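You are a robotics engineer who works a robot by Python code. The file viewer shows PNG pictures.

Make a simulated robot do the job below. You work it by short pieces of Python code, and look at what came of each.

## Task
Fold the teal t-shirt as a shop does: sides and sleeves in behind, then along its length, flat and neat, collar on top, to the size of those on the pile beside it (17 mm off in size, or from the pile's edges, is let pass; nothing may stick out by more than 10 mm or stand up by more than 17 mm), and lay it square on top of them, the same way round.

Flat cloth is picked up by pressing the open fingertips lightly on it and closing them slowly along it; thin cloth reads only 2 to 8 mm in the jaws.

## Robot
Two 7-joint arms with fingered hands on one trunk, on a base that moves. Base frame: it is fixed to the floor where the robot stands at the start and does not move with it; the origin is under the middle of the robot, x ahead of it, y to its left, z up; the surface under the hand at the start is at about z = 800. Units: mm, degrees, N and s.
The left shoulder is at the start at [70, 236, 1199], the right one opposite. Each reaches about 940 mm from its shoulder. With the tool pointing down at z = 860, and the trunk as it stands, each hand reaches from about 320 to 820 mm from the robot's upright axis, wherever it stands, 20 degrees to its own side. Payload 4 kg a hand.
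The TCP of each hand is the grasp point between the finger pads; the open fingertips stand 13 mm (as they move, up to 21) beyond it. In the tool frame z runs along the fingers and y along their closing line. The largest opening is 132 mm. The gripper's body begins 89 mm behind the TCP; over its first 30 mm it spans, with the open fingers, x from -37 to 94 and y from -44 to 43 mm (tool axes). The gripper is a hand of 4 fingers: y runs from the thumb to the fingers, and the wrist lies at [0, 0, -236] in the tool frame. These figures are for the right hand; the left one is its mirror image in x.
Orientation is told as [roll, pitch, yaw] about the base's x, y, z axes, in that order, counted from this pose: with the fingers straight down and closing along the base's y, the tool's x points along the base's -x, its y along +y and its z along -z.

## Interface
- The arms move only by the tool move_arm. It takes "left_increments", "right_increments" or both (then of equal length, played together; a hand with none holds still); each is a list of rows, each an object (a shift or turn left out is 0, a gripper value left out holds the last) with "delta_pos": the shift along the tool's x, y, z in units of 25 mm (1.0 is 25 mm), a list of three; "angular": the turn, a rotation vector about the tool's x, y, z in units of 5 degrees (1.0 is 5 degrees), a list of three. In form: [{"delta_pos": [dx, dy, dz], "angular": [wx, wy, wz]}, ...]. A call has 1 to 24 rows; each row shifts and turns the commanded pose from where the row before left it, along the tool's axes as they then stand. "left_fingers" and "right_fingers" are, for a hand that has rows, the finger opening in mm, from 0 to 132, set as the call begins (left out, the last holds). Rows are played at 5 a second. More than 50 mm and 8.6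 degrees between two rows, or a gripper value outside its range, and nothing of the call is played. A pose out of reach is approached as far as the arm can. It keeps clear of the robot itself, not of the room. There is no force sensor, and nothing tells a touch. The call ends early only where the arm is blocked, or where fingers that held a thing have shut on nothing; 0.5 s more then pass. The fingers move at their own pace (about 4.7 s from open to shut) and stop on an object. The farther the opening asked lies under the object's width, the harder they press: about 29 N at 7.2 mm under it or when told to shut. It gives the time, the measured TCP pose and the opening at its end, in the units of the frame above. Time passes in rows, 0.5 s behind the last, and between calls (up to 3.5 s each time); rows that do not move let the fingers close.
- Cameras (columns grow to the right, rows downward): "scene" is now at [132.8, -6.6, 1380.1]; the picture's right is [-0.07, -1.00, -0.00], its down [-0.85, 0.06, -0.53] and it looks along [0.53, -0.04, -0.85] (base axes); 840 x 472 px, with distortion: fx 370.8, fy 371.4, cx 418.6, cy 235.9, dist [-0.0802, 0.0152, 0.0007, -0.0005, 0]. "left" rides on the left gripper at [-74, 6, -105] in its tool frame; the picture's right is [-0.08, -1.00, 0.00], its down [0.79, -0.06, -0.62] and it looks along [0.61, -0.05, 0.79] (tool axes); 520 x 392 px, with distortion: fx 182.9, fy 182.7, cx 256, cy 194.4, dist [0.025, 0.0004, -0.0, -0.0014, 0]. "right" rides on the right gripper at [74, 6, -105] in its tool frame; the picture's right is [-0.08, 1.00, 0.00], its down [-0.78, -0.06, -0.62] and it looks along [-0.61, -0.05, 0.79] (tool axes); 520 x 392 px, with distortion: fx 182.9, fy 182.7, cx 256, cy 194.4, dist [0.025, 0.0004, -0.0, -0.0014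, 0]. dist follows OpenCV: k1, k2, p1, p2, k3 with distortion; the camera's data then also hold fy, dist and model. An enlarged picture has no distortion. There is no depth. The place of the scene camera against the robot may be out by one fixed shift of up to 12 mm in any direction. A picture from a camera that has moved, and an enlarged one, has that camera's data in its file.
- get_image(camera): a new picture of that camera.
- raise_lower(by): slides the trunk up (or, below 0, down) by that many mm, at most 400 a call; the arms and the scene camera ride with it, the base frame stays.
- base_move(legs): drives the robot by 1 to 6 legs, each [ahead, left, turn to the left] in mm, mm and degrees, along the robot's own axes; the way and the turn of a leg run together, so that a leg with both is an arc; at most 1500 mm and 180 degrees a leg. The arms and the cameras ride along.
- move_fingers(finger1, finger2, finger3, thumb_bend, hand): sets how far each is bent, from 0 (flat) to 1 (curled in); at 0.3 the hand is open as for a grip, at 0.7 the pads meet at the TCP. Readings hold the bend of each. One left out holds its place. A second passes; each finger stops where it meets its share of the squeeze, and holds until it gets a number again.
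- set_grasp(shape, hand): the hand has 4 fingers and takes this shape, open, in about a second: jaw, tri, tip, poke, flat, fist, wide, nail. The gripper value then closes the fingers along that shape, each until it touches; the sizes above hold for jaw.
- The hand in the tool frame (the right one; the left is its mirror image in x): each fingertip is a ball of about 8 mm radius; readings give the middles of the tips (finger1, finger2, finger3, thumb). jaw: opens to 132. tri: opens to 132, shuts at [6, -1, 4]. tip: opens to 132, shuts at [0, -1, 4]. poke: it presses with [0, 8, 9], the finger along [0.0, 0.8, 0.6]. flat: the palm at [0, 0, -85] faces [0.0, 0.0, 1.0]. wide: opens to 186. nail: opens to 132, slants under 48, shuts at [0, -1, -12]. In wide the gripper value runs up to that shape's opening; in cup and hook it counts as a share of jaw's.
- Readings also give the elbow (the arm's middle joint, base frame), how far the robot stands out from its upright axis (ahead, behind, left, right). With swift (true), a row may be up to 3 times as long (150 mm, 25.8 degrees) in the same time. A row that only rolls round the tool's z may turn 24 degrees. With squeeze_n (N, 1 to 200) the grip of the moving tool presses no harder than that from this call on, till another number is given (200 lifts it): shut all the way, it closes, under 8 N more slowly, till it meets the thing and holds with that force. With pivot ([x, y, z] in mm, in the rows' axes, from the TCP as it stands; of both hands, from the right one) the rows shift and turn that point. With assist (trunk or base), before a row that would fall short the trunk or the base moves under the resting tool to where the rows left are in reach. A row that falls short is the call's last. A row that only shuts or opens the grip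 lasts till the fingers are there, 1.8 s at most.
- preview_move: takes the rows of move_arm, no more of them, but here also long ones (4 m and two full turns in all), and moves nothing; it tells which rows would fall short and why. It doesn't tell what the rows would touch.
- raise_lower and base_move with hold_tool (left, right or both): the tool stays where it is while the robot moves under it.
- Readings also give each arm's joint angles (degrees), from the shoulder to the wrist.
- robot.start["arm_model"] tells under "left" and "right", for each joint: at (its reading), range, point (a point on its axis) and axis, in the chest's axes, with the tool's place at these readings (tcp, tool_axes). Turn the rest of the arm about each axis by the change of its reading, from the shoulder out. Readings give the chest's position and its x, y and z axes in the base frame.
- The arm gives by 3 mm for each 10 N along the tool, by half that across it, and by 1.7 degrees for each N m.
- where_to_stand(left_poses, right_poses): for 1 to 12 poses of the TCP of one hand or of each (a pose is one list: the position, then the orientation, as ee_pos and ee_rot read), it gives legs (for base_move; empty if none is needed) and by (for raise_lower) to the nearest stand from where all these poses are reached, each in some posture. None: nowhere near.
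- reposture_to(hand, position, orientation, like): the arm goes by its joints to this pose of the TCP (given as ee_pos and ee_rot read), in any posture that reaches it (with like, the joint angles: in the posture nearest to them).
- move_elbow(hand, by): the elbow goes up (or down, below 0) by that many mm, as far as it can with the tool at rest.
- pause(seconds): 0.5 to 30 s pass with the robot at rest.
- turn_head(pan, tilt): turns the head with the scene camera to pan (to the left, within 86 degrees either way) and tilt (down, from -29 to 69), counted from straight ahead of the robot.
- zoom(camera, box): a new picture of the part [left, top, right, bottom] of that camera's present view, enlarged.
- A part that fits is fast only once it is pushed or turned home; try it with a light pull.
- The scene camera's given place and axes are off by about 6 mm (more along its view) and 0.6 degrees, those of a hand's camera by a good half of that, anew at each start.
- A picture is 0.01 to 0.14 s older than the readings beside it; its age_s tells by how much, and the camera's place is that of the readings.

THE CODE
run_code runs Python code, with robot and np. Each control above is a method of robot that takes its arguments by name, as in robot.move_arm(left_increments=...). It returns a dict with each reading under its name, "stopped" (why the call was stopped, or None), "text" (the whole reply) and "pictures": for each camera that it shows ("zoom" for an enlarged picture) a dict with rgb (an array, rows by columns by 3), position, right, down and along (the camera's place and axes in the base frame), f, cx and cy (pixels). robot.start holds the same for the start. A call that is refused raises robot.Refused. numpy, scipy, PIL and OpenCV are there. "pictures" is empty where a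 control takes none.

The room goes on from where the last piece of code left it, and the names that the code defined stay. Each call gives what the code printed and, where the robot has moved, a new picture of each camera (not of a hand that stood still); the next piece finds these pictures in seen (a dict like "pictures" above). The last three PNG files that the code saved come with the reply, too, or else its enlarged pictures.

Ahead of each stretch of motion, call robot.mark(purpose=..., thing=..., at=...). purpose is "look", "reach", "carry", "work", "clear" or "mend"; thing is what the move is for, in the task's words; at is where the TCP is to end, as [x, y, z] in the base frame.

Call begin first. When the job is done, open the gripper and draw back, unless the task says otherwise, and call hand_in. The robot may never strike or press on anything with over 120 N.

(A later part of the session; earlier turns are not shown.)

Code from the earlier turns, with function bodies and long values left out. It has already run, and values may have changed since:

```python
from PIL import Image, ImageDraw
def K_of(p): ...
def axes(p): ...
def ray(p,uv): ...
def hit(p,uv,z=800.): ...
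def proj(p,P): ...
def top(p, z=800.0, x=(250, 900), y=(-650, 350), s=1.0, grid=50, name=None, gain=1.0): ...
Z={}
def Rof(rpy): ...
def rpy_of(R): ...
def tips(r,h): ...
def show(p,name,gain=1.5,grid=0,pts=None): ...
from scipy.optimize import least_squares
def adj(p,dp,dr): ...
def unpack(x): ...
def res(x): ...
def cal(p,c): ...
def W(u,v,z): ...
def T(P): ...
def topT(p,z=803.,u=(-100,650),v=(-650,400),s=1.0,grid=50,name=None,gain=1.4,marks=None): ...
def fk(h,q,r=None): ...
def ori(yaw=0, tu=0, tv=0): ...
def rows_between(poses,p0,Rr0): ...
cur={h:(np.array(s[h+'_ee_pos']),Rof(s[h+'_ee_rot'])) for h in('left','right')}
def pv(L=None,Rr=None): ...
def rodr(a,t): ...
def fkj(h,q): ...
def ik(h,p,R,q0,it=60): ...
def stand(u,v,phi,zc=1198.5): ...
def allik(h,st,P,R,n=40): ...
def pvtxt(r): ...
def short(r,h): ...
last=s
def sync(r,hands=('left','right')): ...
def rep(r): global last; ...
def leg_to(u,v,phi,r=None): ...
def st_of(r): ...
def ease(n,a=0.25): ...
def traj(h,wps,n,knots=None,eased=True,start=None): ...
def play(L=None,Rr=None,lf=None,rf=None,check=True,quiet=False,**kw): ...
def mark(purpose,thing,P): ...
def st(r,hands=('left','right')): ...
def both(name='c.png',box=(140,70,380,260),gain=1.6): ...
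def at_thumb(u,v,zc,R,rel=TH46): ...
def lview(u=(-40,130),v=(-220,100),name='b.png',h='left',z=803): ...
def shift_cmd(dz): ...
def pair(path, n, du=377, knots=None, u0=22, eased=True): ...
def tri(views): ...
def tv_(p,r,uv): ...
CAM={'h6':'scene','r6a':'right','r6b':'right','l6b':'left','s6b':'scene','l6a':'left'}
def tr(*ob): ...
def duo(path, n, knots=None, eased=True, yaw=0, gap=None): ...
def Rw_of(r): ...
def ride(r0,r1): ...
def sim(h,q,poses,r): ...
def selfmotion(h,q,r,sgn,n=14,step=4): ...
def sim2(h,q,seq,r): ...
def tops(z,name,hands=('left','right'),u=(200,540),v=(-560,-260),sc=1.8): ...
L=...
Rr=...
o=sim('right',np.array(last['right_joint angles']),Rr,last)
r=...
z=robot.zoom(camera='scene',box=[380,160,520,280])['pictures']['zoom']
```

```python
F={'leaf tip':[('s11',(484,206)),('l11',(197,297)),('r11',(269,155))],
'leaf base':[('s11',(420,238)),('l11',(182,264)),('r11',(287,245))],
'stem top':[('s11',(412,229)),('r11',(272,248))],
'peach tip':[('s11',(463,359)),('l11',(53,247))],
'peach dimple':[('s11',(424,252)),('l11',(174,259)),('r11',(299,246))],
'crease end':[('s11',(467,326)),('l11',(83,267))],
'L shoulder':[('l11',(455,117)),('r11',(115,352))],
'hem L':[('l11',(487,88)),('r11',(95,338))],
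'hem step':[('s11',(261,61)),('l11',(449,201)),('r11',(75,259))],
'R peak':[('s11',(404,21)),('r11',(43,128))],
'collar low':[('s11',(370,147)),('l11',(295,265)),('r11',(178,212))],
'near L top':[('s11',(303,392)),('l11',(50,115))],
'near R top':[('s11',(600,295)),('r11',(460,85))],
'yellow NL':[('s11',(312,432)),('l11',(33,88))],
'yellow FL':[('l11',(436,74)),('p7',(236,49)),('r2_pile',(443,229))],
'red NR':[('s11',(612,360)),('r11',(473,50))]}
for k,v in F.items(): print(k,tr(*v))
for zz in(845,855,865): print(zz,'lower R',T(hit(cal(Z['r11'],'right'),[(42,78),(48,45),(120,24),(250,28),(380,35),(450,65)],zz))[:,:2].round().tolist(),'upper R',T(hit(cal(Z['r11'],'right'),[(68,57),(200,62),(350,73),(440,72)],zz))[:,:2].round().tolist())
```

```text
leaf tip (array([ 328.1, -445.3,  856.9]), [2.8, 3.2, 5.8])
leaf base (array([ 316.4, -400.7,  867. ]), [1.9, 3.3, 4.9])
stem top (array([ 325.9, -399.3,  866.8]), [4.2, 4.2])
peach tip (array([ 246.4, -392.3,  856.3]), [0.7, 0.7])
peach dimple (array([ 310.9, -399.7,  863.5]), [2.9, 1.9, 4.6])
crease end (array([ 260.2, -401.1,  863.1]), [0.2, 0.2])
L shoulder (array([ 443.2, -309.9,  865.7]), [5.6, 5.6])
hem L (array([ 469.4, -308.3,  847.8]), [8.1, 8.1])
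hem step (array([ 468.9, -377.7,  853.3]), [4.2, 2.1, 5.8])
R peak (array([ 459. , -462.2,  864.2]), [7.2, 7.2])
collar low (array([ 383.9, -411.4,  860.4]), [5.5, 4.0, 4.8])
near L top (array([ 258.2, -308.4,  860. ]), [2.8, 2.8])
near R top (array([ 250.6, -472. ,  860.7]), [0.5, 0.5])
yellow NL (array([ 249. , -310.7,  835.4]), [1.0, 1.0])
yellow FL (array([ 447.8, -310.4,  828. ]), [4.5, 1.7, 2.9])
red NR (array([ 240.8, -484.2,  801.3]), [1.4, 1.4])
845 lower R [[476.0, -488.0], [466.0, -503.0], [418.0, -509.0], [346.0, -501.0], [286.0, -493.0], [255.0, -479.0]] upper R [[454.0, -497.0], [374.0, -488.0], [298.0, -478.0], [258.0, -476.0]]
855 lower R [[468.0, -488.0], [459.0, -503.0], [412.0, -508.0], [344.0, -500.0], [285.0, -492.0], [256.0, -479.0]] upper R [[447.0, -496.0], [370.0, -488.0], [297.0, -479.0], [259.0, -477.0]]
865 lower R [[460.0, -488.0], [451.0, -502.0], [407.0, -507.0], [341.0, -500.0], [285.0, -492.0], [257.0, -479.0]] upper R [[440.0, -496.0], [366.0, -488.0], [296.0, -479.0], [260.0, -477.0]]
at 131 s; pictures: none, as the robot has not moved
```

```python
def refit(F,keys,ref,known={}):
    base={k:cal(Z[k],CAM[k]) for k in set(k for v in F.values() for k,_ in v)}
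    X0=[W(*tr(*v)[0]) for v in F.values()]
    def cams(x):
        d=dict(base)
        for i,k in enumerate(keys): d[k]=adj(base[k],x[6*i:6*i+3],x[6*i+3:6*i+6])
        return d
    n=6*len(keys)
    def res(x):
        d=cams(x); r=[]
        for i,k in enumerate(keys):
            sg=(1.5,.15) if k==ref else (3.5,.7)
            r+=list(x[6*i:6*i+3]/sg[0])+list(x[6*i+3:6*i+6]/sg[1])
        for (nm,v),P in zip(F.items(),x[n:].reshape(-1,3)):
            for k,uv in v: r+=list((proj(d[k],P)[0]-uv)/2.5)
            if nm in known: r+=list((T(P)-known[nm][0])/known[nm][1])
        return np.array(r)
    so=least_squares(res,np.r_[np.zeros(n),np.ravel(X0)],loss='soft_l1')
    d=cams(so.x); print('cam corr',so.x[:n].reshape(-1,6))
    for (nm,v),P in zip(F.items(),so.x[n:].reshape(-1,3)):
        print(f'{nm:14s}',T(P),[np.round(np.linalg.norm(proj(d[k],P)[0]-uv),1) for k,uv in v])
    return d
D11=refit(F,['s11','l11','r11'],'s11',{'yellow FL':(np.array([444,-308.5,832]),3),'yellow NL':(np.array([249,-312,832]),3)})
from scipy.ndimage import gaussian_filter
def sweep(D,keys,u=(225,490),v=(-525,-285),zs=np.arange(830,895,1.),sig=5,hp=2.5,gain=1):
    sc=[]
    for z in zs:
        ims=[topT(D[k],z=z,u=u,v=v,s=2,gain=1).astype(float) for k in keys]
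        g=[np.log(i+8) for i in ims]; g=[i-gaussian_filter(i,(hp*2,hp*2,0)) for i in g]
        a,b=g; num=gaussian_filter((a*b).sum(2),sig*2); den=np.sqrt(gaussian_filter((a*a).sum(2),sig*2)*gaussian_filter((b*b).sum(2),sig*2))+1e-9
        sc.append(num/den)
    sc=np.array(sc); return zs[sc.argmax(0)],sc.max(0)
Hs,Cs=sweep(D11,['s11','l11'],sig=7,hp=2)
for i in range(10,Hs.shape[0],30):
    print(f'u={490-i/2:5.0f} '+' '.join((f'{Hs[i,j]:4.0f}' if Cs[i,j]>.3 else '   .') for j in range(30,Hs.shape[1],30)))
print('        '+' '.join(f'{-285-j/2:4.0f}' for j in range(30,Hs.shape[1],30)))
ims=[]
for k in('l11','r11','s11'):
    topT(D11[k],z=858,u=(215,500),v=(-530,-275),s=2,grid=20,name='tmp.png',gain=2,marks=[(243,-309),(243,-483),(444,-308),(444,-485)]); ims.append(np.array(Image.open('tmp.png')))
Image.fromarray(np.hstack(ims)).save('a.png')
```

```text
cam corr [[-0.7 -0.4 -0.5  0.1 -0.1 -0. ]
 [ 3.6  1.5  1.7  0.2  0.1  0.4]
 [ 2.3 -1.2  7.6  0.1  0.6  0.2]]
leaf tip       [ 329.1 -443.4  858.4] [np.float64(1.4), np.float64(0.3), np.float64(1.5)]
leaf base      [ 317.9 -399.8  867.7] [np.float64(1.3), np.float64(1.1), np.float64(0.2)]
stem top       [ 325.1 -398.4  868.9] [np.float64(1.0), np.float64(1.1)]
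peach tip      [ 250.8 -391.6  856.3] [np.float64(0.4), np.float64(0.4)]
peach dimple   [ 312.4 -398.8  864.2] [np.float64(1.7), np.float64(2.1), np.float64(1.3)]
crease end     [ 264.5 -400.3  863.3] [np.float64(1.2), np.float64(1.2)]
L shoulder     [ 442.5 -310.2  864.3] [np.float64(0.2), np.float64(0.3)]
hem L          [ 467.2 -308.4  845.9] [np.float64(1.5), np.float64(4.2)]
hem step       [ 469.1 -376.6  853.4] [np.float64(1.1), np.float64(3.8), np.float64(3.0)]
R peak         [ 458.8 -460.2  861.6] [np.float64(2.8), np.float64(2.9)]
collar low     [ 384.1 -411.9  859.9] [np.float64(13.9), np.float64(5.7), np.float64(3.4)]
near L top     [ 261.8 -307.8  859.1] [np.float64(5.9), np.float64(2.4)]
near R top     [ 250.7 -469.5  866.9] [np.float64(2.3), np.float64(1.1)]
yellow NL      [ 253.5 -310.8  834.1] [np.float64(1.5), np.float64(0.4)]
yellow FL      [ 446.8 -308.8  832.4] [np.float64(3.0), np.float64(0.6), np.float64(4.5)]
red NR         [ 240.9 -480.7  809. ] [np.float64(0.3), np.float64(0.2)]
u=  485    .    .    .    .  847  846    .    .    .    .    .    .    .    .    .
u=  470    .    .    .  853  854  853    .    .    .    .    .    .    .    .    .
u=  455    .    .    .  859  859    .    .    .    .    .    .    .    .    .    .
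u=  440    .    .    .  860  860  859  855  845    .    .    .    .    .    .    .
u=  425    .    .    .    .    .  860    .    .    .  860  862    .    .    .    .
u=  410    .    .    .    .    .    .  862    .  859  859    .    .  880    .    .
u=  395    .    .    .    .    .  867  867    .    .  858    .    .    .    .    .
u=  380    .  861    .    .    .  869  869    .    .    .    .    .    .    .    .
u=  365  861  861    .    .    .    .  869    .    .    .    .    .    .    .    .
u=  350    .  860    .    .    .    .  869    .    .    .    .    .    .    .    .
u=  335    .  861    .    .    .    .    .    .    .  858    .    .    .    .    .
u=  320    .  861    .    .  867  868  869  863  858  857    .    .    .    .    .
u=  305    .  862    .    .  868  868    .  863  868  864    .    .    .    .    .
u=  290    .    .    .  868  868  868    .  870  870  873    .    .    .    .    .
u=  275    .    .    .  869  868  867    .    .    .    .    .    .    .    .    .
u=  260    .    .    .    .  870    .  849  861  863    .    .    .    .    .    .
u=  245    .  849  850  852    .    .  849  849    .  830    .  840    .    .    .
u=  230    .  849  850  854  856  862    .    .    .    .    .  840  885  885    .
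        -300 -315 -330 -345 -360 -375 -390 -405 -420 -435 -450 -465 -480 -495 -510
at 131 s; pictures: tmp.png, a.png
```

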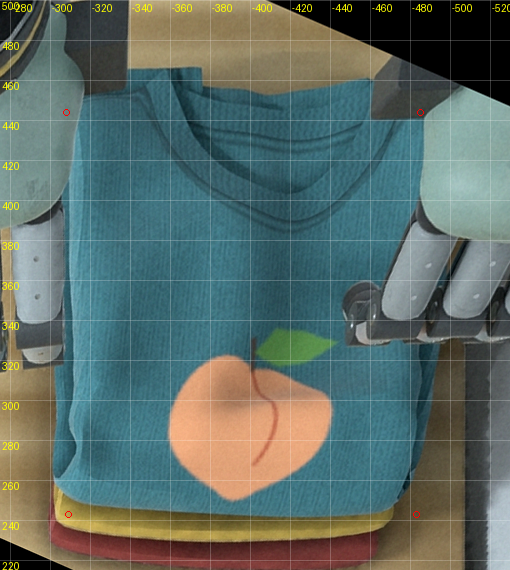

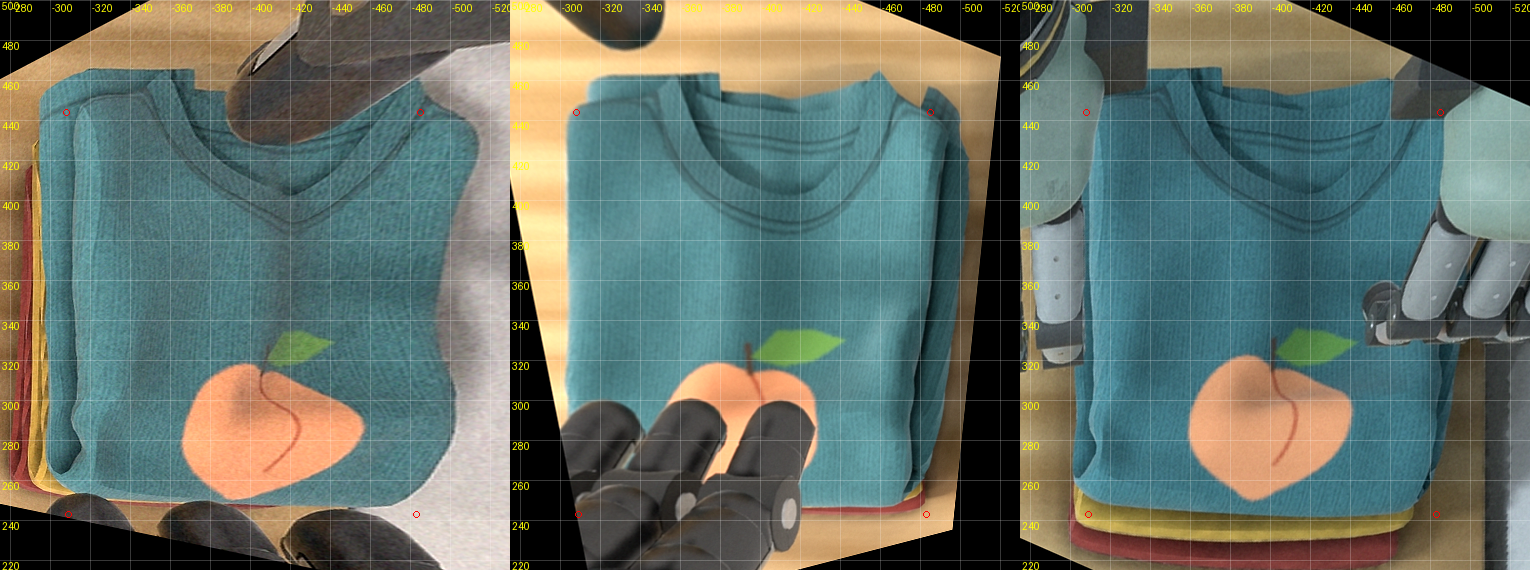

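```python
for h in cur: cur[h]=(np.array(last[h+'_ee_pos']),Rof(last[h+'_ee_rot']))
mark('mend','teal t-shirt',W(420,-450,850))
Rk=ori(0,-15,-4)
Rr=traj('right',[(W(425,-452,925),Rk)],13)
o=sim('right',np.array(last['right_joint angles']),Rr+[(W(425,-458,850),Rk),(W(330,-430,850),Rk)],last); print([(a[1][3].round().tolist(),a[1][5].round().tolist()) for a in o[::3]+o[-2:]],o[-1][0])
r=play(None,Rr,rf=104)
if r:
    r=robot.move_fingers(hand='right',finger1=0.05,finger2=0.05,finger3=0.05,thumb_bend=0.38); rep(r); print(r['right_fingertips'],T(tips(r,'right')))
z=robot.get_image(camera='right')['pictures']['right']
topT(cal(z,'right'),z=852,u=(280,520),v=(-570,-280),s=2.5,grid=20,name='a.png',gain=2,marks=[(243,-309),(243,-483),(444,-308),(444,-485)]+[t[:2] for t in T(tips(last,'right'))])
```

```text
[([-95.0, -373.0, 1149.0], [240.0, -401.0, 1222.0]), ([-71.0, -375.0, 1162.0], [275.0, -414.0, 1208.0]), ([-39.0, -370.0, 1183.0], [313.0, -433.0, 1189.0]), ([-1.0, -367.0, 1217.0], [345.0, -454.0, 1168.0]), ([28.0, -372.0, 1252.0], [361.0, -467.0, 1154.0]), ([22.0, -376.0, 1245.0], [336.0, -465.0, 1094.0]), ([53.0, -375.0, 1291.0], [295.0, -459.0, 1077.0])] [ 60.1  -1.2 -66.4   3.  -52.2 -12.7 -30.7]
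t 134.8 base T [-235.  -69.] -20.3 chest z 1455.7 out [780.0, 290.0, 410.0, 300.0]
 left: T [ 298.5 -246.2  990.4] err [0.1 0.2 0. ] rot [-10.   15.   88.2] w 68.9 elb [ 254.  104. 1386.] q [  79.   21. -105.   91.  -55.  -20.   -4.]
 right: T [ 425.1 -451.5  925. ] err [0.1 0.5 0. ] rot [  4.4 -14.9  -0.2] w 103.2 elb [  25. -372. 1251.] q [  49.   -7.    6.   31.    0.  -66. -110.]
t 136.1 base T [-235.  -69.] -20.3 chest z 1455.7 out [780.0, 290.0, 410.0, 300.0]
 left: T [ 298.6 -246.3  990.3] err [ 0.2  0.1 -0.1] rot [-10.   15.   88.2] w 68.9 elb [ 254.  104. 1386.] q [  79.   21. -105.   91.  -55.  -20.   -4.]
 right: T [ 425.2 -451.3  925. ] err [0.2 0.7 0. ] rot [  4.4 -14.9  -0.2] w 129.4 elb [  26. -372. 1252.] q [  49.   -7.    6.   31.    0.  -66. -110.]
[[22.6, 80.3, -0.8], [-0.2, 81.0, -0.3], [-23.2, 81.1, -0.4], [-0.1, -61.6, 2.7]] [[ 401.9 -371.2  925.9]
 [ 424.  -370.6  931.3]
 [ 446.2 -370.6  937.4]
 [ 427.  -512.5  917.9]]
at 136 s; pictures: scene, right, a.png
```

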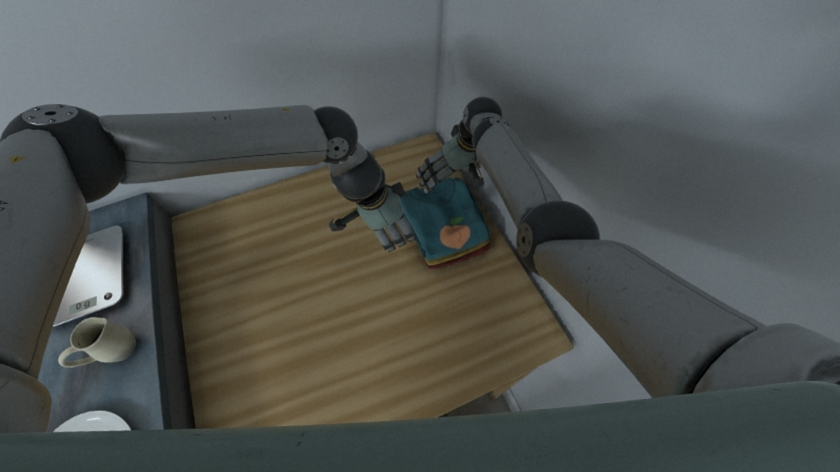

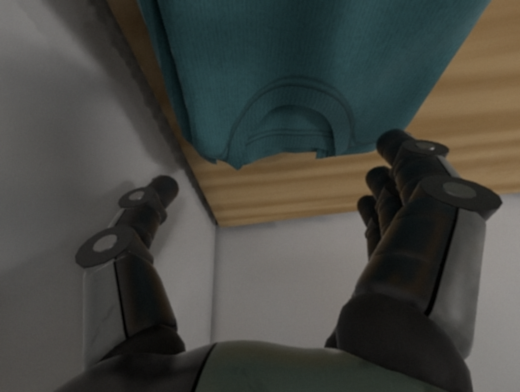

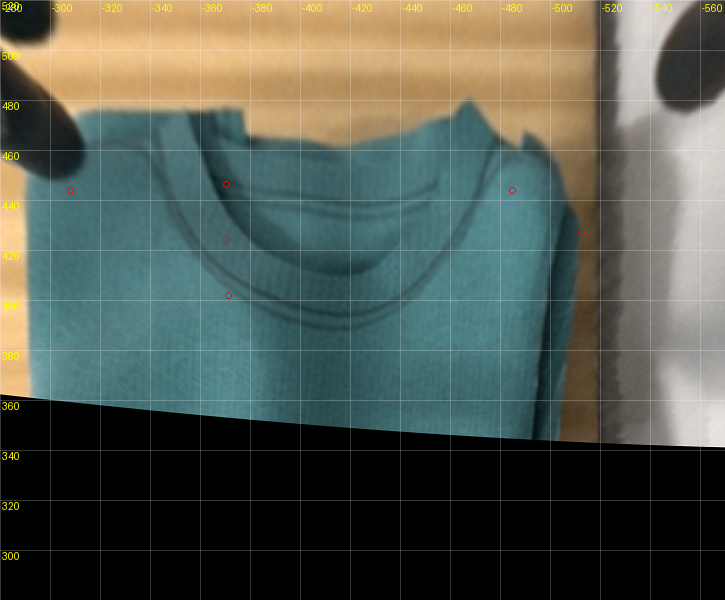

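```python
g=robot.get_image(camera='scene'); print(g.keys())
r=robot.pause(seconds=0.5); rep(r); print(r['right_fingertips'],r['right_bend'],T(tips(r,'right')))
z=robot.zoom(camera='scene',box=[380,100,540,280])['pictures']['zoom']; show(z,'a.png',gain=1.9)
```

```text
dict_keys(['stopped', 'text', 'taken', 'pictures'])
t 136.6 base T [-235.  -69.] -20.3 chest z 1455.7 out [780.0, 290.0, 410.0, 300.0]
 left: T [ 298.6 -246.3  990.3] err [ 0.2  0.1 -0.1] rot [-10.   15.   88.2] w 68.9 elb [ 254.  104. 1386.] q [  79.   21. -105.   91.  -55.  -20.   -4.]
 right: T [ 425.2 -451.3  925. ] err [0.2 0.7 0. ] rot [  4.4 -14.9  -0.2] w 132.4 elb [  26. -372. 1252.] q [  49.   -7.    6.   31.    0.  -66. -110.]
[[23.3, 84.9, -2.2], [0.0, 85.6, -1.5], [-22.8, 85.6, -2.2], [0.6, -60.3, 2.5]] [0.2, 0.19, 0.19, 0.36] [[ 400.8 -366.8  927.4]
 [ 423.5 -366.1  932.8]
 [ 445.3 -366.2  939.3]
 [ 426.3 -511.3  918. ]]
at 137 s; pictures: scene, a.png
```

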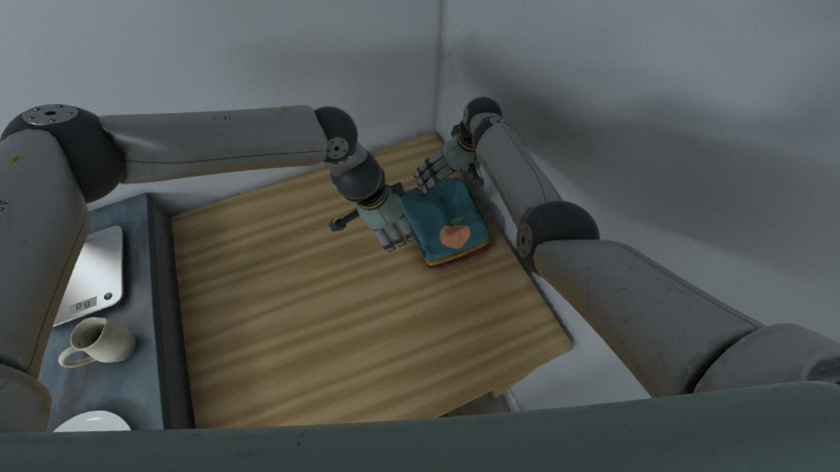

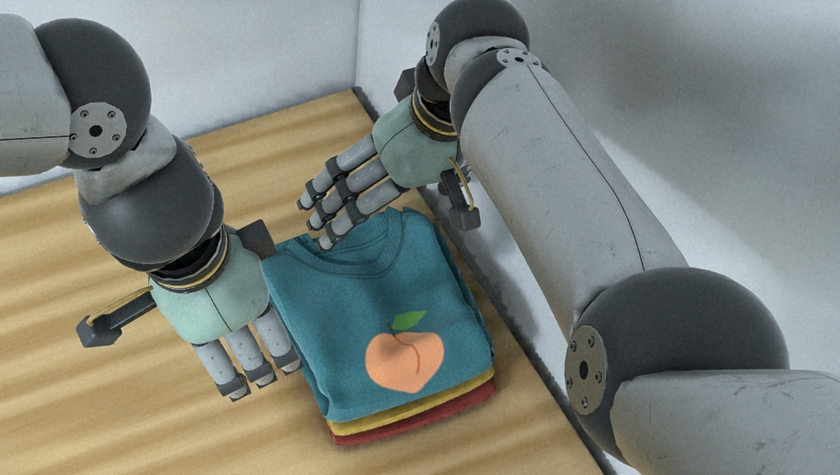

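```python
r=robot.raise_lower(by=-170,hold_tool='both'); rep(r); print(r['right_fingertips'],r['right_bend'])
for h in cur: cur[h]=(np.array(last[h+'_ee_pos']),cur[h][1])
THB=np.array([0,-61,2.6]); Rk=ori(0,-15,-7)
def th(u,v,z,R=None): return at_thumb(u,v,z,Rk if R is None else R,THB)
Rr=traj('right',[th(428,-521,890),th(428,-521,851)],8)
o=sim('right',np.array(last['right_joint angles']),Rr+[th(425,-492,851),th(320,-490,851)],last); print([(a[1][3].round().tolist(),a[1][5].round().tolist(),a[2]) for a in o[::3]+o[-2:]],o[-1][0])
P,R=Rr[-1]; print(T(P+np.array(last['right_fingertips'])@R.T))
```

```text
t 139.8 base T [-235.  -69.] -20.3 chest z 1286.0 out [780.0, 290.0, 410.0, 300.0]
 left: T [ 299.  -245.3  990.8] err [0.5 1.1 0.4] rot [-10.1  14.8  88.2] w 68.9 elb [ 261.  116. 1318.] q [ 96.  24. -97. 102. -71.  -8.   8.]
 right: T [ 423.9 -451.7  926.2] err [-1.1  0.3  1.2] rot [  4.4 -14.9  -0.6] w 146.5 elb [  24. -359. 1077.] q [  47.   -9.    2.   61.    4.  -95. -110.]
[[22.6, 98.4, -9.2], [0.6, 100.7, -11.0], [-23.2, 98.5, -9.4], [-0.1, -61.7, 3.4]] [0.06, 0.04, 0.05, 0.37]
[([27.0, -359.0, 1077.0], [361.0, -469.0, 1154.0], True), ([29.0, -362.0, 1080.0], [363.0, -487.0, 1128.0], True), ([26.0, -362.0, 1076.0], [363.0, -487.0, 1095.0], True), ([-62.0, -318.0, 991.0], [255.0, -456.0, 1090.0], True), ([19.0, -347.0, 1065.0], [360.0, -458.0, 1090.0], True), ([-62.0, -318.0, 991.0], [255.0, -456.0, 1090.0], True)] [  25.7  -10.5    4.1   86.1    3.4  -99.7 -114. ]
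[[ 400.6 -363.8  875.7]
 [ 421.3 -362.1  883.4]
 [ 444.8 -364.5  887.7]
 [ 428.3 -521.6  850.2]]
at 140 s; pictures: scene, right
```

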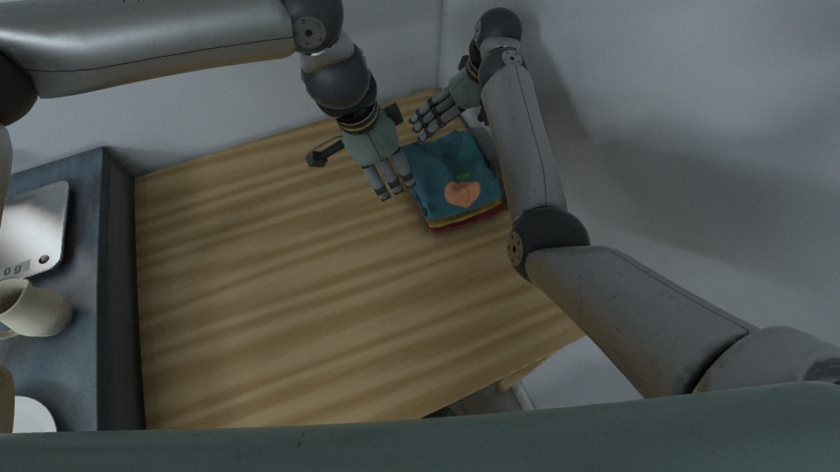

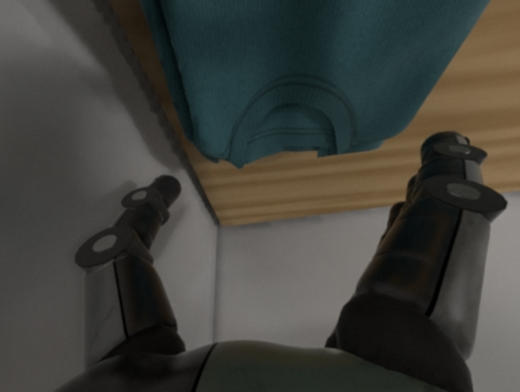

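```python
Rk=ori(0,-14,-9)
mark('mend','teal t-shirt',th(420,-490,855)[0])
Rr=traj('right',[th(430,-521,890),th(430,-522,857),th(428,-514,854),th(422,-490,854)],16,knots=[0,.25,.55,.66,1])
r=play(None,Rr)
if r: print(T(tips(r,'right')))
z=robot.zoom(camera='right',box=[60,0,400,256])['pictures']['zoom']; show(z,'a.png',gain=2.4)
z=robot.zoom(camera='left',box=[185,105,345,245])['pictures']['zoom']; show(z,'b.png',gain=2.3)
z=robot.zoom(camera='scene',box=[390,115,530,240])['pictures']['zoom']; show(z,'c.png',gain=1.9)
```

```text
t 143.3 base T [-235.  -69.] -20.3 chest z 1286.0 out [770.0, 290.0, 410.0, 300.0]
 left: T [ 298.9 -245.5  990.5] err [-0.1 -0.2 -0.3] rot [-10.1  14.8  88.2] w 68.9 elb [ 261.  116. 1318.] q [ 96.  24. -97. 102. -71.  -8.   8.]
 right: T [ 420.1 -430.4  865.7] err [-0.2 -0.3 -0.2] rot [  9.1 -13.8  -0.9] w 147.8 elb [  20. -348. 1069.] q [  45.  -11.    7.   54.    2.  -89. -111.]
[[ 393.7 -334.3  884.2]
 [ 414.8 -333.4  890.3]
 [ 438.2 -334.9  895.4]
 [ 422.1 -491.1  853.3]]
at 143 s; pictures: scene, right, a.png, b.png, c.png
```

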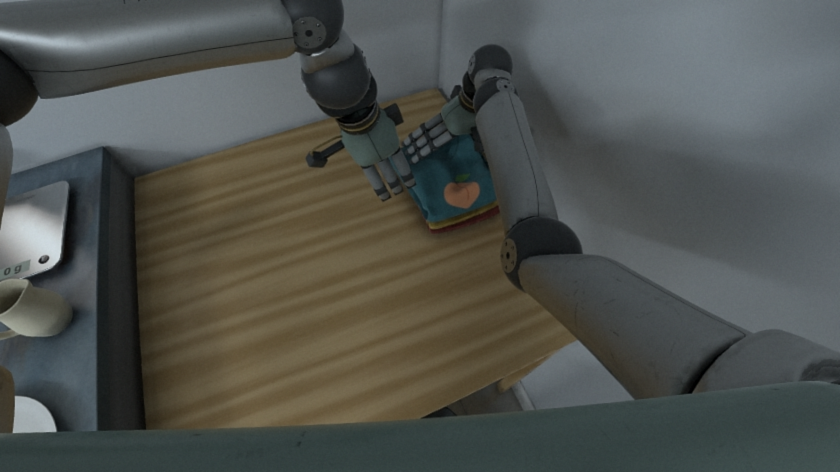

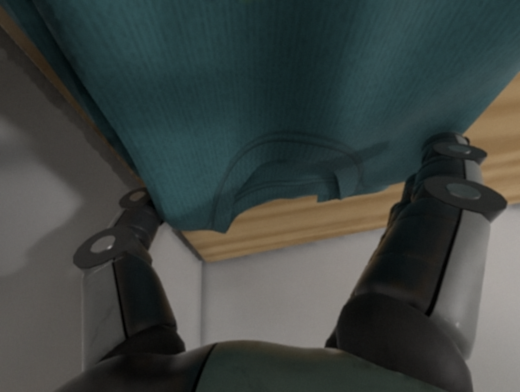

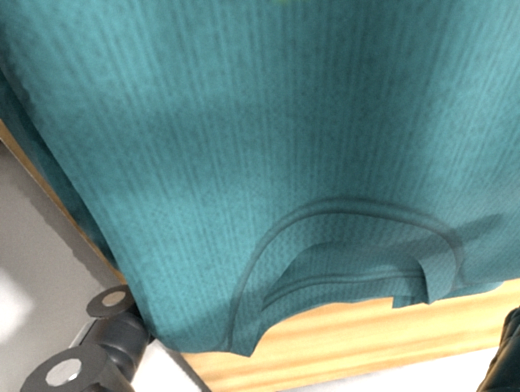

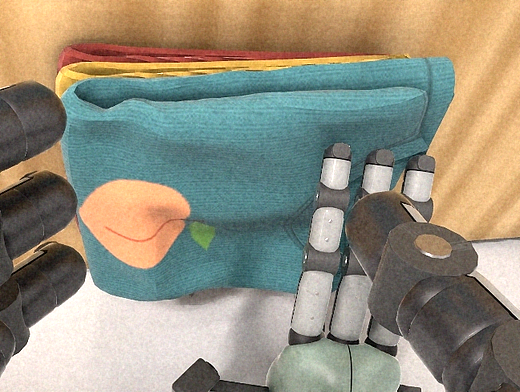

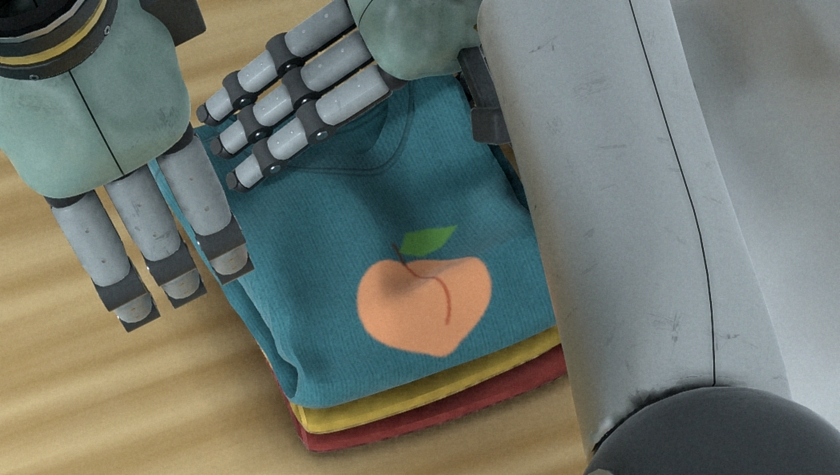

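```python
def cmp_left(name='a.png',z=850):
    p=robot.zoom(camera='left',box=[185,105,345,225])['pictures']['zoom']
    ims=[]
    for q in(Z['l11'],p):
        topT(cal(q,'left'),z=z,u=(215,500),v=(-530,-275),s=2.2,grid=20,name='tmp.png',gain=2); ims.append(np.array(Image.open('tmp.png')))
    Image.fromarray(np.hstack(ims)).save(name)
cmp_left()
z=robot.get_image(camera='right')['pictures']['right']
topT(cal(z,'right'),z=854,u=(300,520),v=(-570,-280),s=2.5,grid=20,name='b.png',gain=2,marks=[t[:2] for t in T(tips(last,'right'))])
```

```text
at 143 s; pictures: tmp.png, a.png, b.png
```

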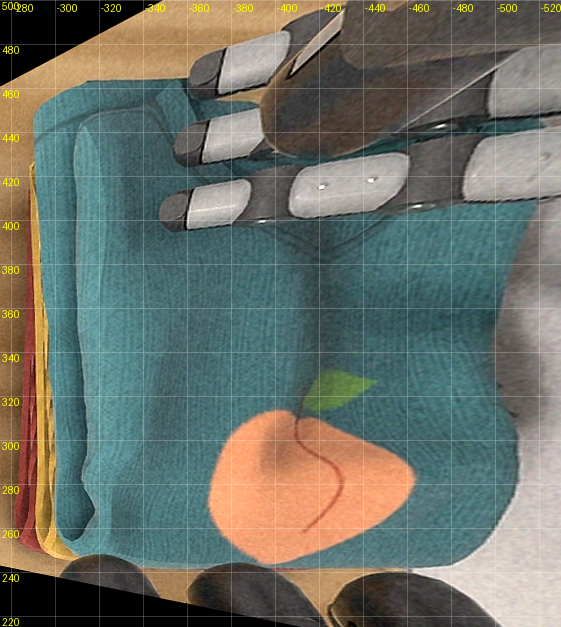

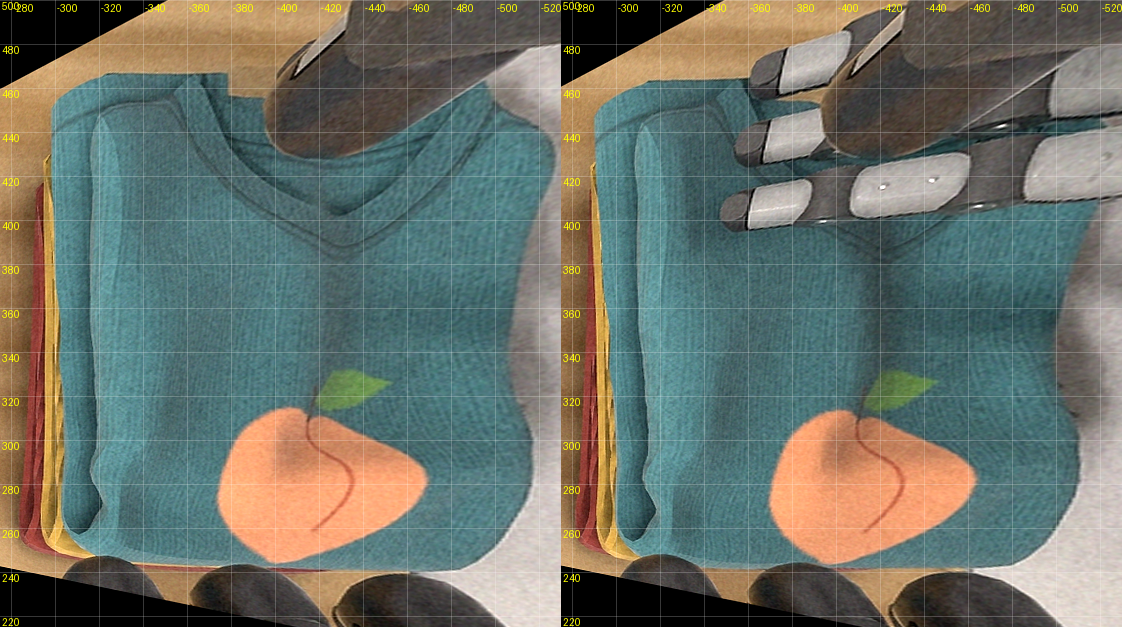

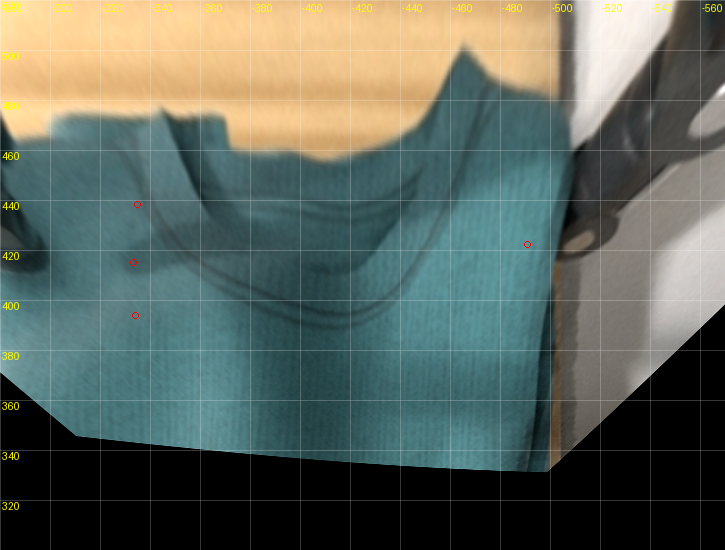

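```python
Rr=traj('right',[th(421,-514,852),th(378,-517,852)],9,knots=[0,.45,1])
r=play(None,Rr)
if r: print(T(tips(r,'right')))
z=robot.get_image(camera='right')['pictures']['right']
topT(cal(z,'right'),z=854,u=(270,520),v=(-570,-280),s=2.5,grid=20,name='b.png',gain=2,marks=[t[:2] for t in T(tips(last,'right'))])
z=robot.zoom(camera='right',box=[60,0,400,256])['pictures']['zoom']; show(z,'c.png',gain=2.4)
cmp_left()
```

```text
t 146.3 base T [-235.  -69.] -20.3 chest z 1286.0 out [740.0, 290.0, 410.0, 300.0]
 left: T [ 298.9 -245.5  990.4] err [-0.1 -0.2 -0.4] rot [-10.1  14.8  88.2] w 68.9 elb [ 261.  116. 1318.] q [ 96.  24. -97. 102. -71.  -8.   8.]
 right: T [ 377.2 -456.5  862.3] err [ 1.   0.6 -1.6] rot [  9.3 -13.7  -1. ] w 147.2 elb [  -9. -347. 1038.] q [  39.  -10.   10.   66.   -1.  -94. -112.]
[[ 351.  -360.4  881.2]
 [ 372.1 -359.6  887.3]
 [ 395.4 -361.1  892.3]
 [ 378.6 -515.7  850.1]]
at 146 s; pictures: scene, right, c.png, tmp.png, a.png
```

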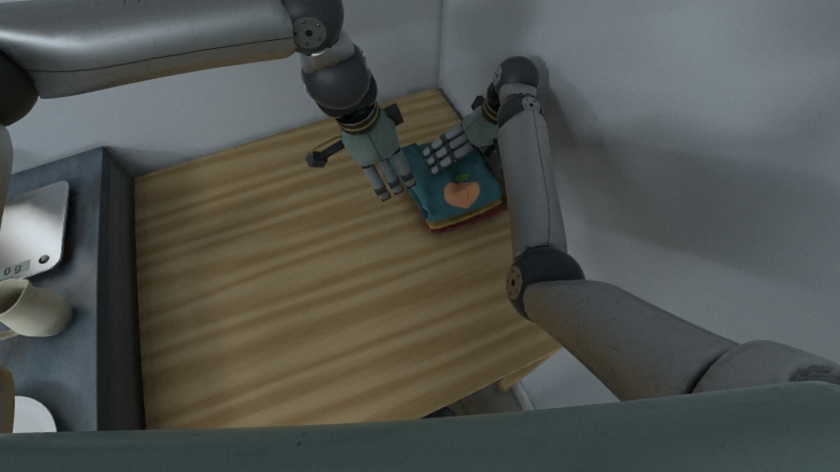

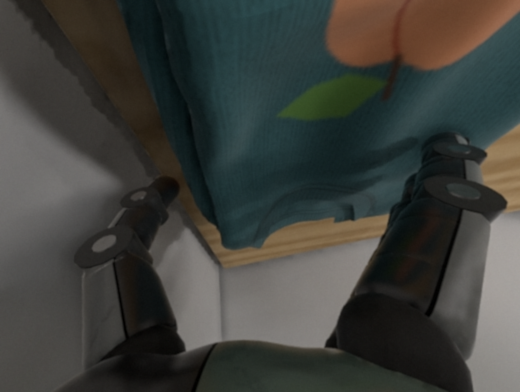

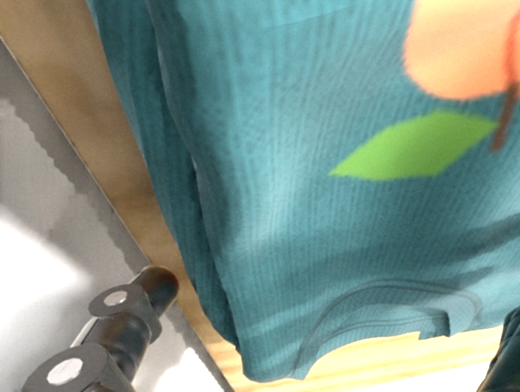

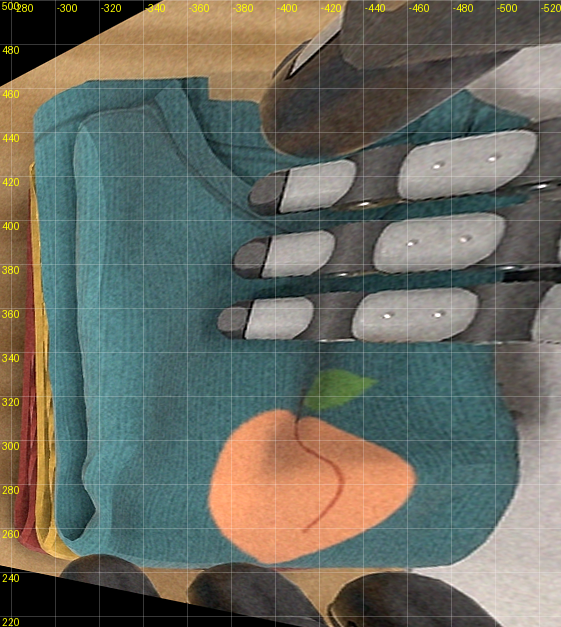

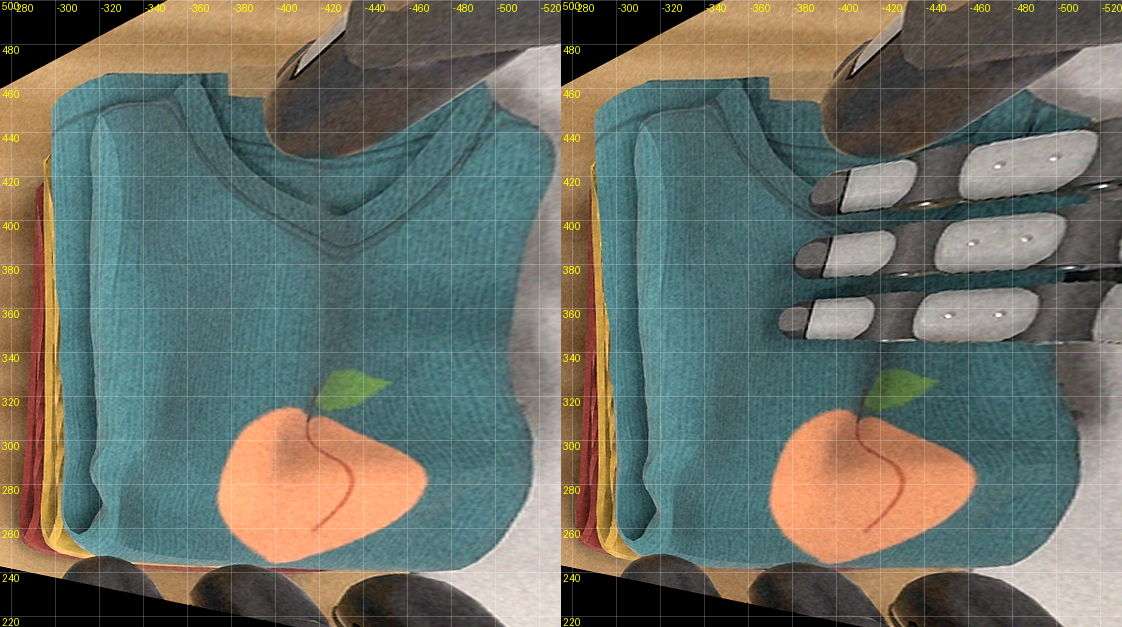

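View /workdir/runs/start0/b.png

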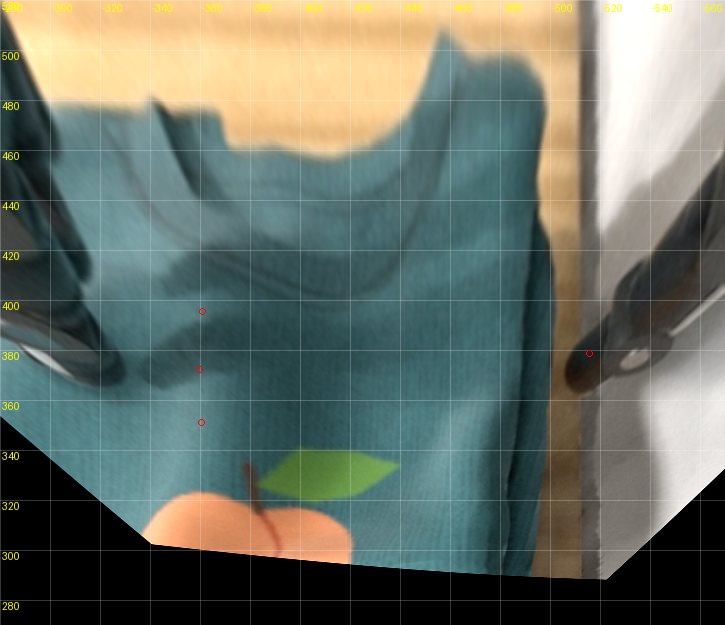

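```python
Rr=traj('right',[th(384,-510,856),th(382,-482,853)],9,knots=[0,.25,1])
Rr+=traj('right',[th(381,-508,853),th(375,-514,875),th(360,-508,925)],12,knots=[0,.35,.6,1],start=Rr[-1])
r=play(None,Rr)
if r: print(T(tips(r,'right')))
Z['r12']=robot.get_image(camera='right')['pictures']['right']; CAM['r12']='right'
topT(cal(Z['r12'],'right'),z=856,u=(230,520),v=(-570,-280),s=2.5,grid=20,name='b.png',gain=2)
Z['l12']=robot.zoom(camera='left',box=[185,105,345,225])['pictures']['zoom']; CAM['l12']='left'; show(Z['l12'],'a.png',gain=2.3,grid=50)
Z['s12']=robot.zoom(camera='scene',box=[390,115,530,240])['pictures']['zoom']; CAM['s12']='scene'; show(Z['s12'],'c.png',gain=1.9,grid=50)
```

```text
t 151.0 base T [-235.  -69.] -20.3 chest z 1286.0 out [720.0, 290.0, 410.0, 300.0]
 left: T [ 299.1 -245.5  990.3] err [ 0.1 -0.2 -0.5] rot [-10.1  14.8  88.2] w 68.9 elb [ 261.  116. 1318.] q [ 96.  24. -97. 102. -71.  -8.   8.]
 right: T [ 359.7 -447.7  935. ] err [ 1.5  0.5 -1.9] rot [  9.2 -13.8  -1. ] w 147.2 elb [  -6. -339. 1039.] q [  39.  -11.    9.   78.   -2. -106. -110.]
[[ 333.5 -351.5  953.7]
 [ 354.5 -350.7  959.8]
 [ 377.9 -352.3  964.8]
 [ 361.1 -506.9  922.9]]
at 151 s; pictures: scene, right, b.png, a.png, c.png
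```

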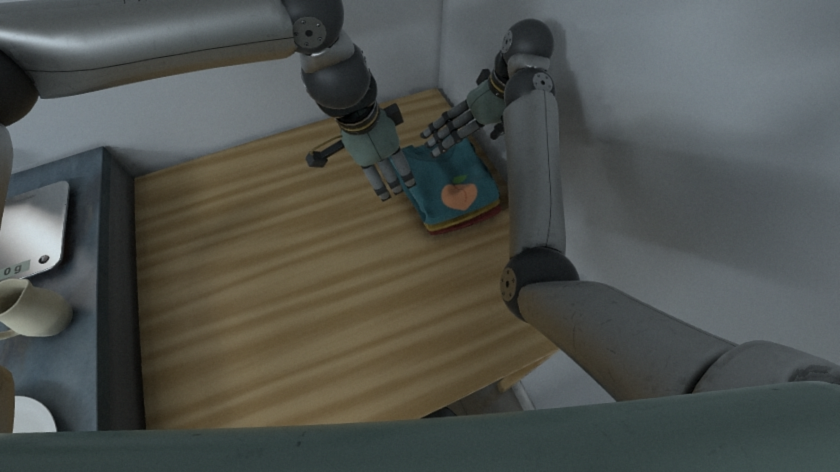

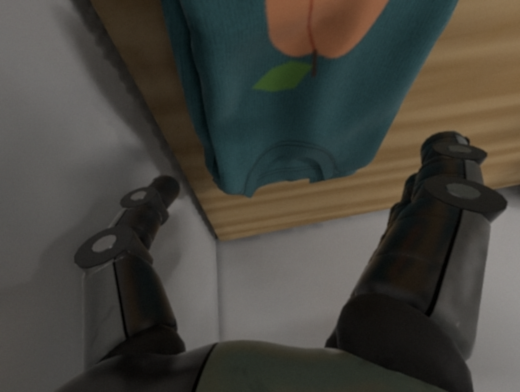

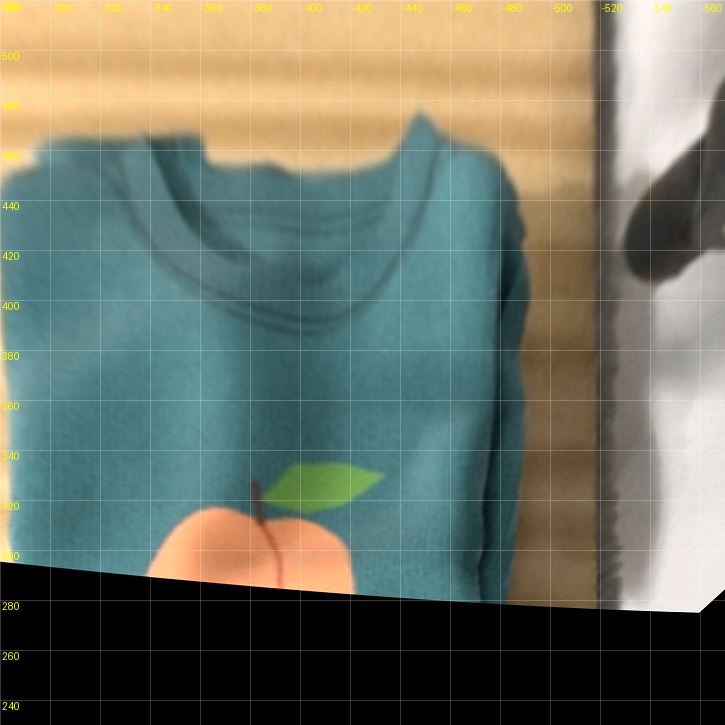

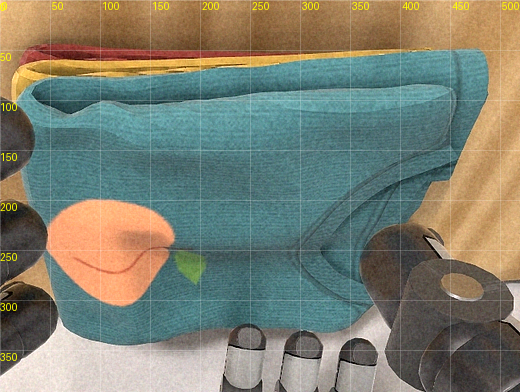

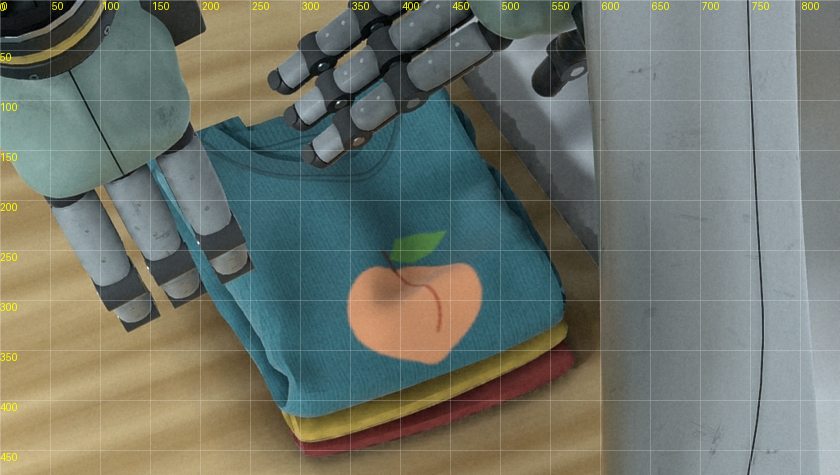

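```python
ims=[]
for k in('s11','s12'):
    topT(cal(Z[k],'scene'),z=812,u=(200,380),v=(-540,-260),s=2.5,grid=20,name='tmp.png',gain=2); ims.append(np.array(Image.open('tmp.png')))
Image.fromarray(np.hstack(ims)).save('a.png')
ims=[]
for k in('l11','l12'):
    topT(cal(Z[k],'left'),z=830,u=(215,500),v=(-400,-275),s=3,grid=10,name='tmp.png',gain=2); ims.append(np.array(Image.open('tmp.png')))
Image.fromarray(np.hstack(ims)).save('b.png')
Z['r12z']=robot.zoom(camera='right',box=[150,0,470,240])['pictures']['zoom']; CAM['r12z']='right'; show(Z['r12z'],'c.png',gain=2.6,grid=50)
```

```text
at 151 s; pictures: tmp.png, b.png, c.png
```

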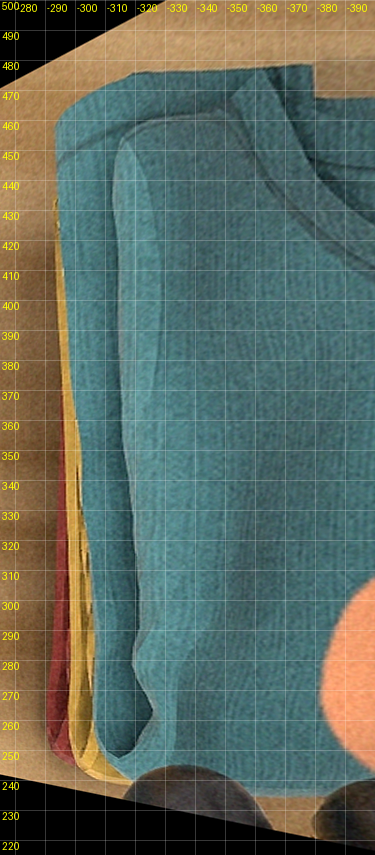

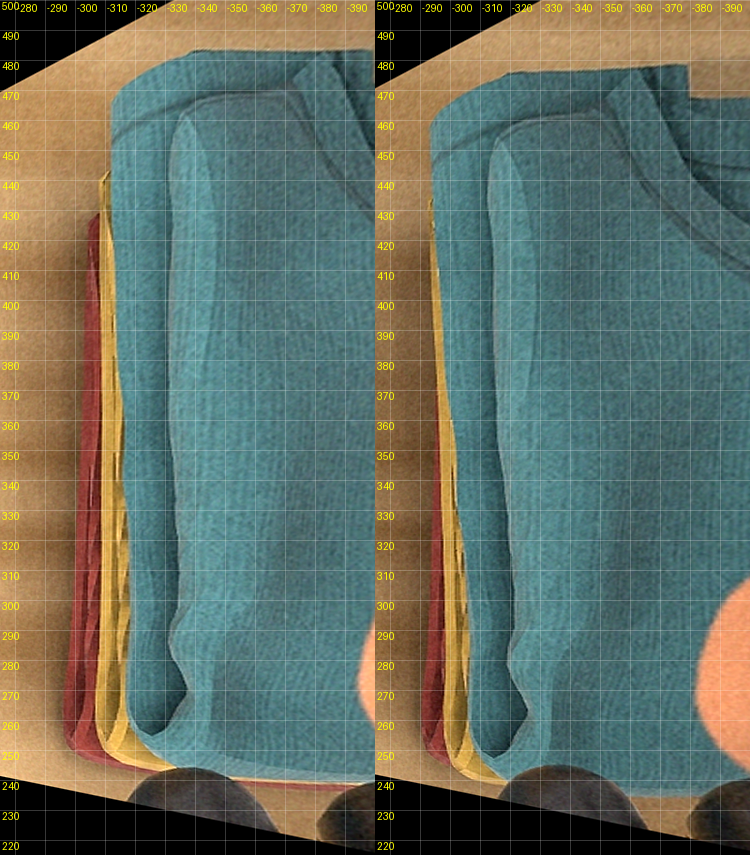

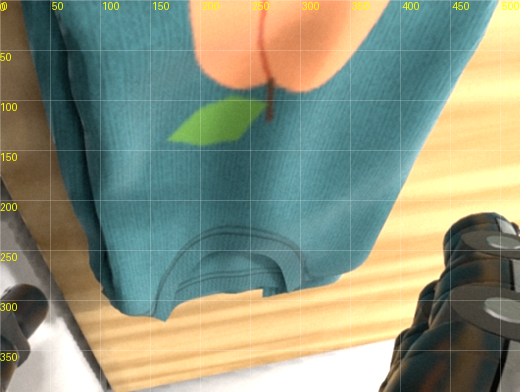

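```python
r=robot.move_fingers(hand='right',thumb_bend=0.5); print(r['right_fingertips'],r['right_bend']); last=r
THB=np.array([0,-43,3.2])
mark('mend','teal t-shirt',th(400,-442,861)[0])
Rr=traj('right',[th(416,-505,885),th(417,-505,860),th(413,-486,859)],13,knots=[0,.5,.75,1])
o=sim('right',np.array(last['right_joint angles']),Rr,last); print(min(a[1][3][1] for a in o),min(a[1][5][1] for a in o))
r=play(None,Rr)
if r: print(T(tips(r,'right')),r['right_fingertips'])
z=robot.zoom(camera='right',box=[60,20,400,276])['pictures']['zoom']; show(z,'a.png',gain=2.6)
z=robot.get_image(camera='right')['pictures']['right']
topT(cal(z,'right'),z=856,u=(300,520),v=(-570,-280),s=2.5,grid=20,name='b.png',gain=2,marks=[t[:2] for t in T(tips(last,'right'))])
```

```text
[[22.6, 98.4, -9.2], [0.7, 99.7, -9.9], [-23.2, 98.5, -9.4], [-0.2, -45.4, 4.6]] [0.06, 0.04, 0.05, 0.4]
-364.28106291880175 -497.3644248388813
t 155.2 base T [-235.  -69.] -20.3 chest z 1286.0 out [760.0, 290.0, 410.0, 300.0]
 left: T [ 299.  -245.4  990.4] err [ 0.  -0.1 -0.4] rot [-10.1  14.8  88.2] w 68.9 elb [ 261.  116. 1318.] q [ 96.  24. -97. 102. -71.  -8.   8.]
 right: T [ 411.9 -443.1  866.2] err [ 0.5  1.  -2.5] rot [  9.2 -13.7  -1.1] w 122.8 elb [  15. -354. 1064.] q [  45.  -10.    9.   56.   -3.  -90. -108.]
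[[ 385.9 -346.9  885. ]
 [ 407.  -346.1  891. ]
 [ 430.3 -347.7  896. ]
 [ 412.3 -479.6  859.6]] [[22.6, 98.4, -9.2], [0.7, 99.7, -9.9], [-23.2, 98.5, -9.4], [0.5, -37.1, 0.7]]
at 155 s; pictures: scene, right, a.png, b.png
```

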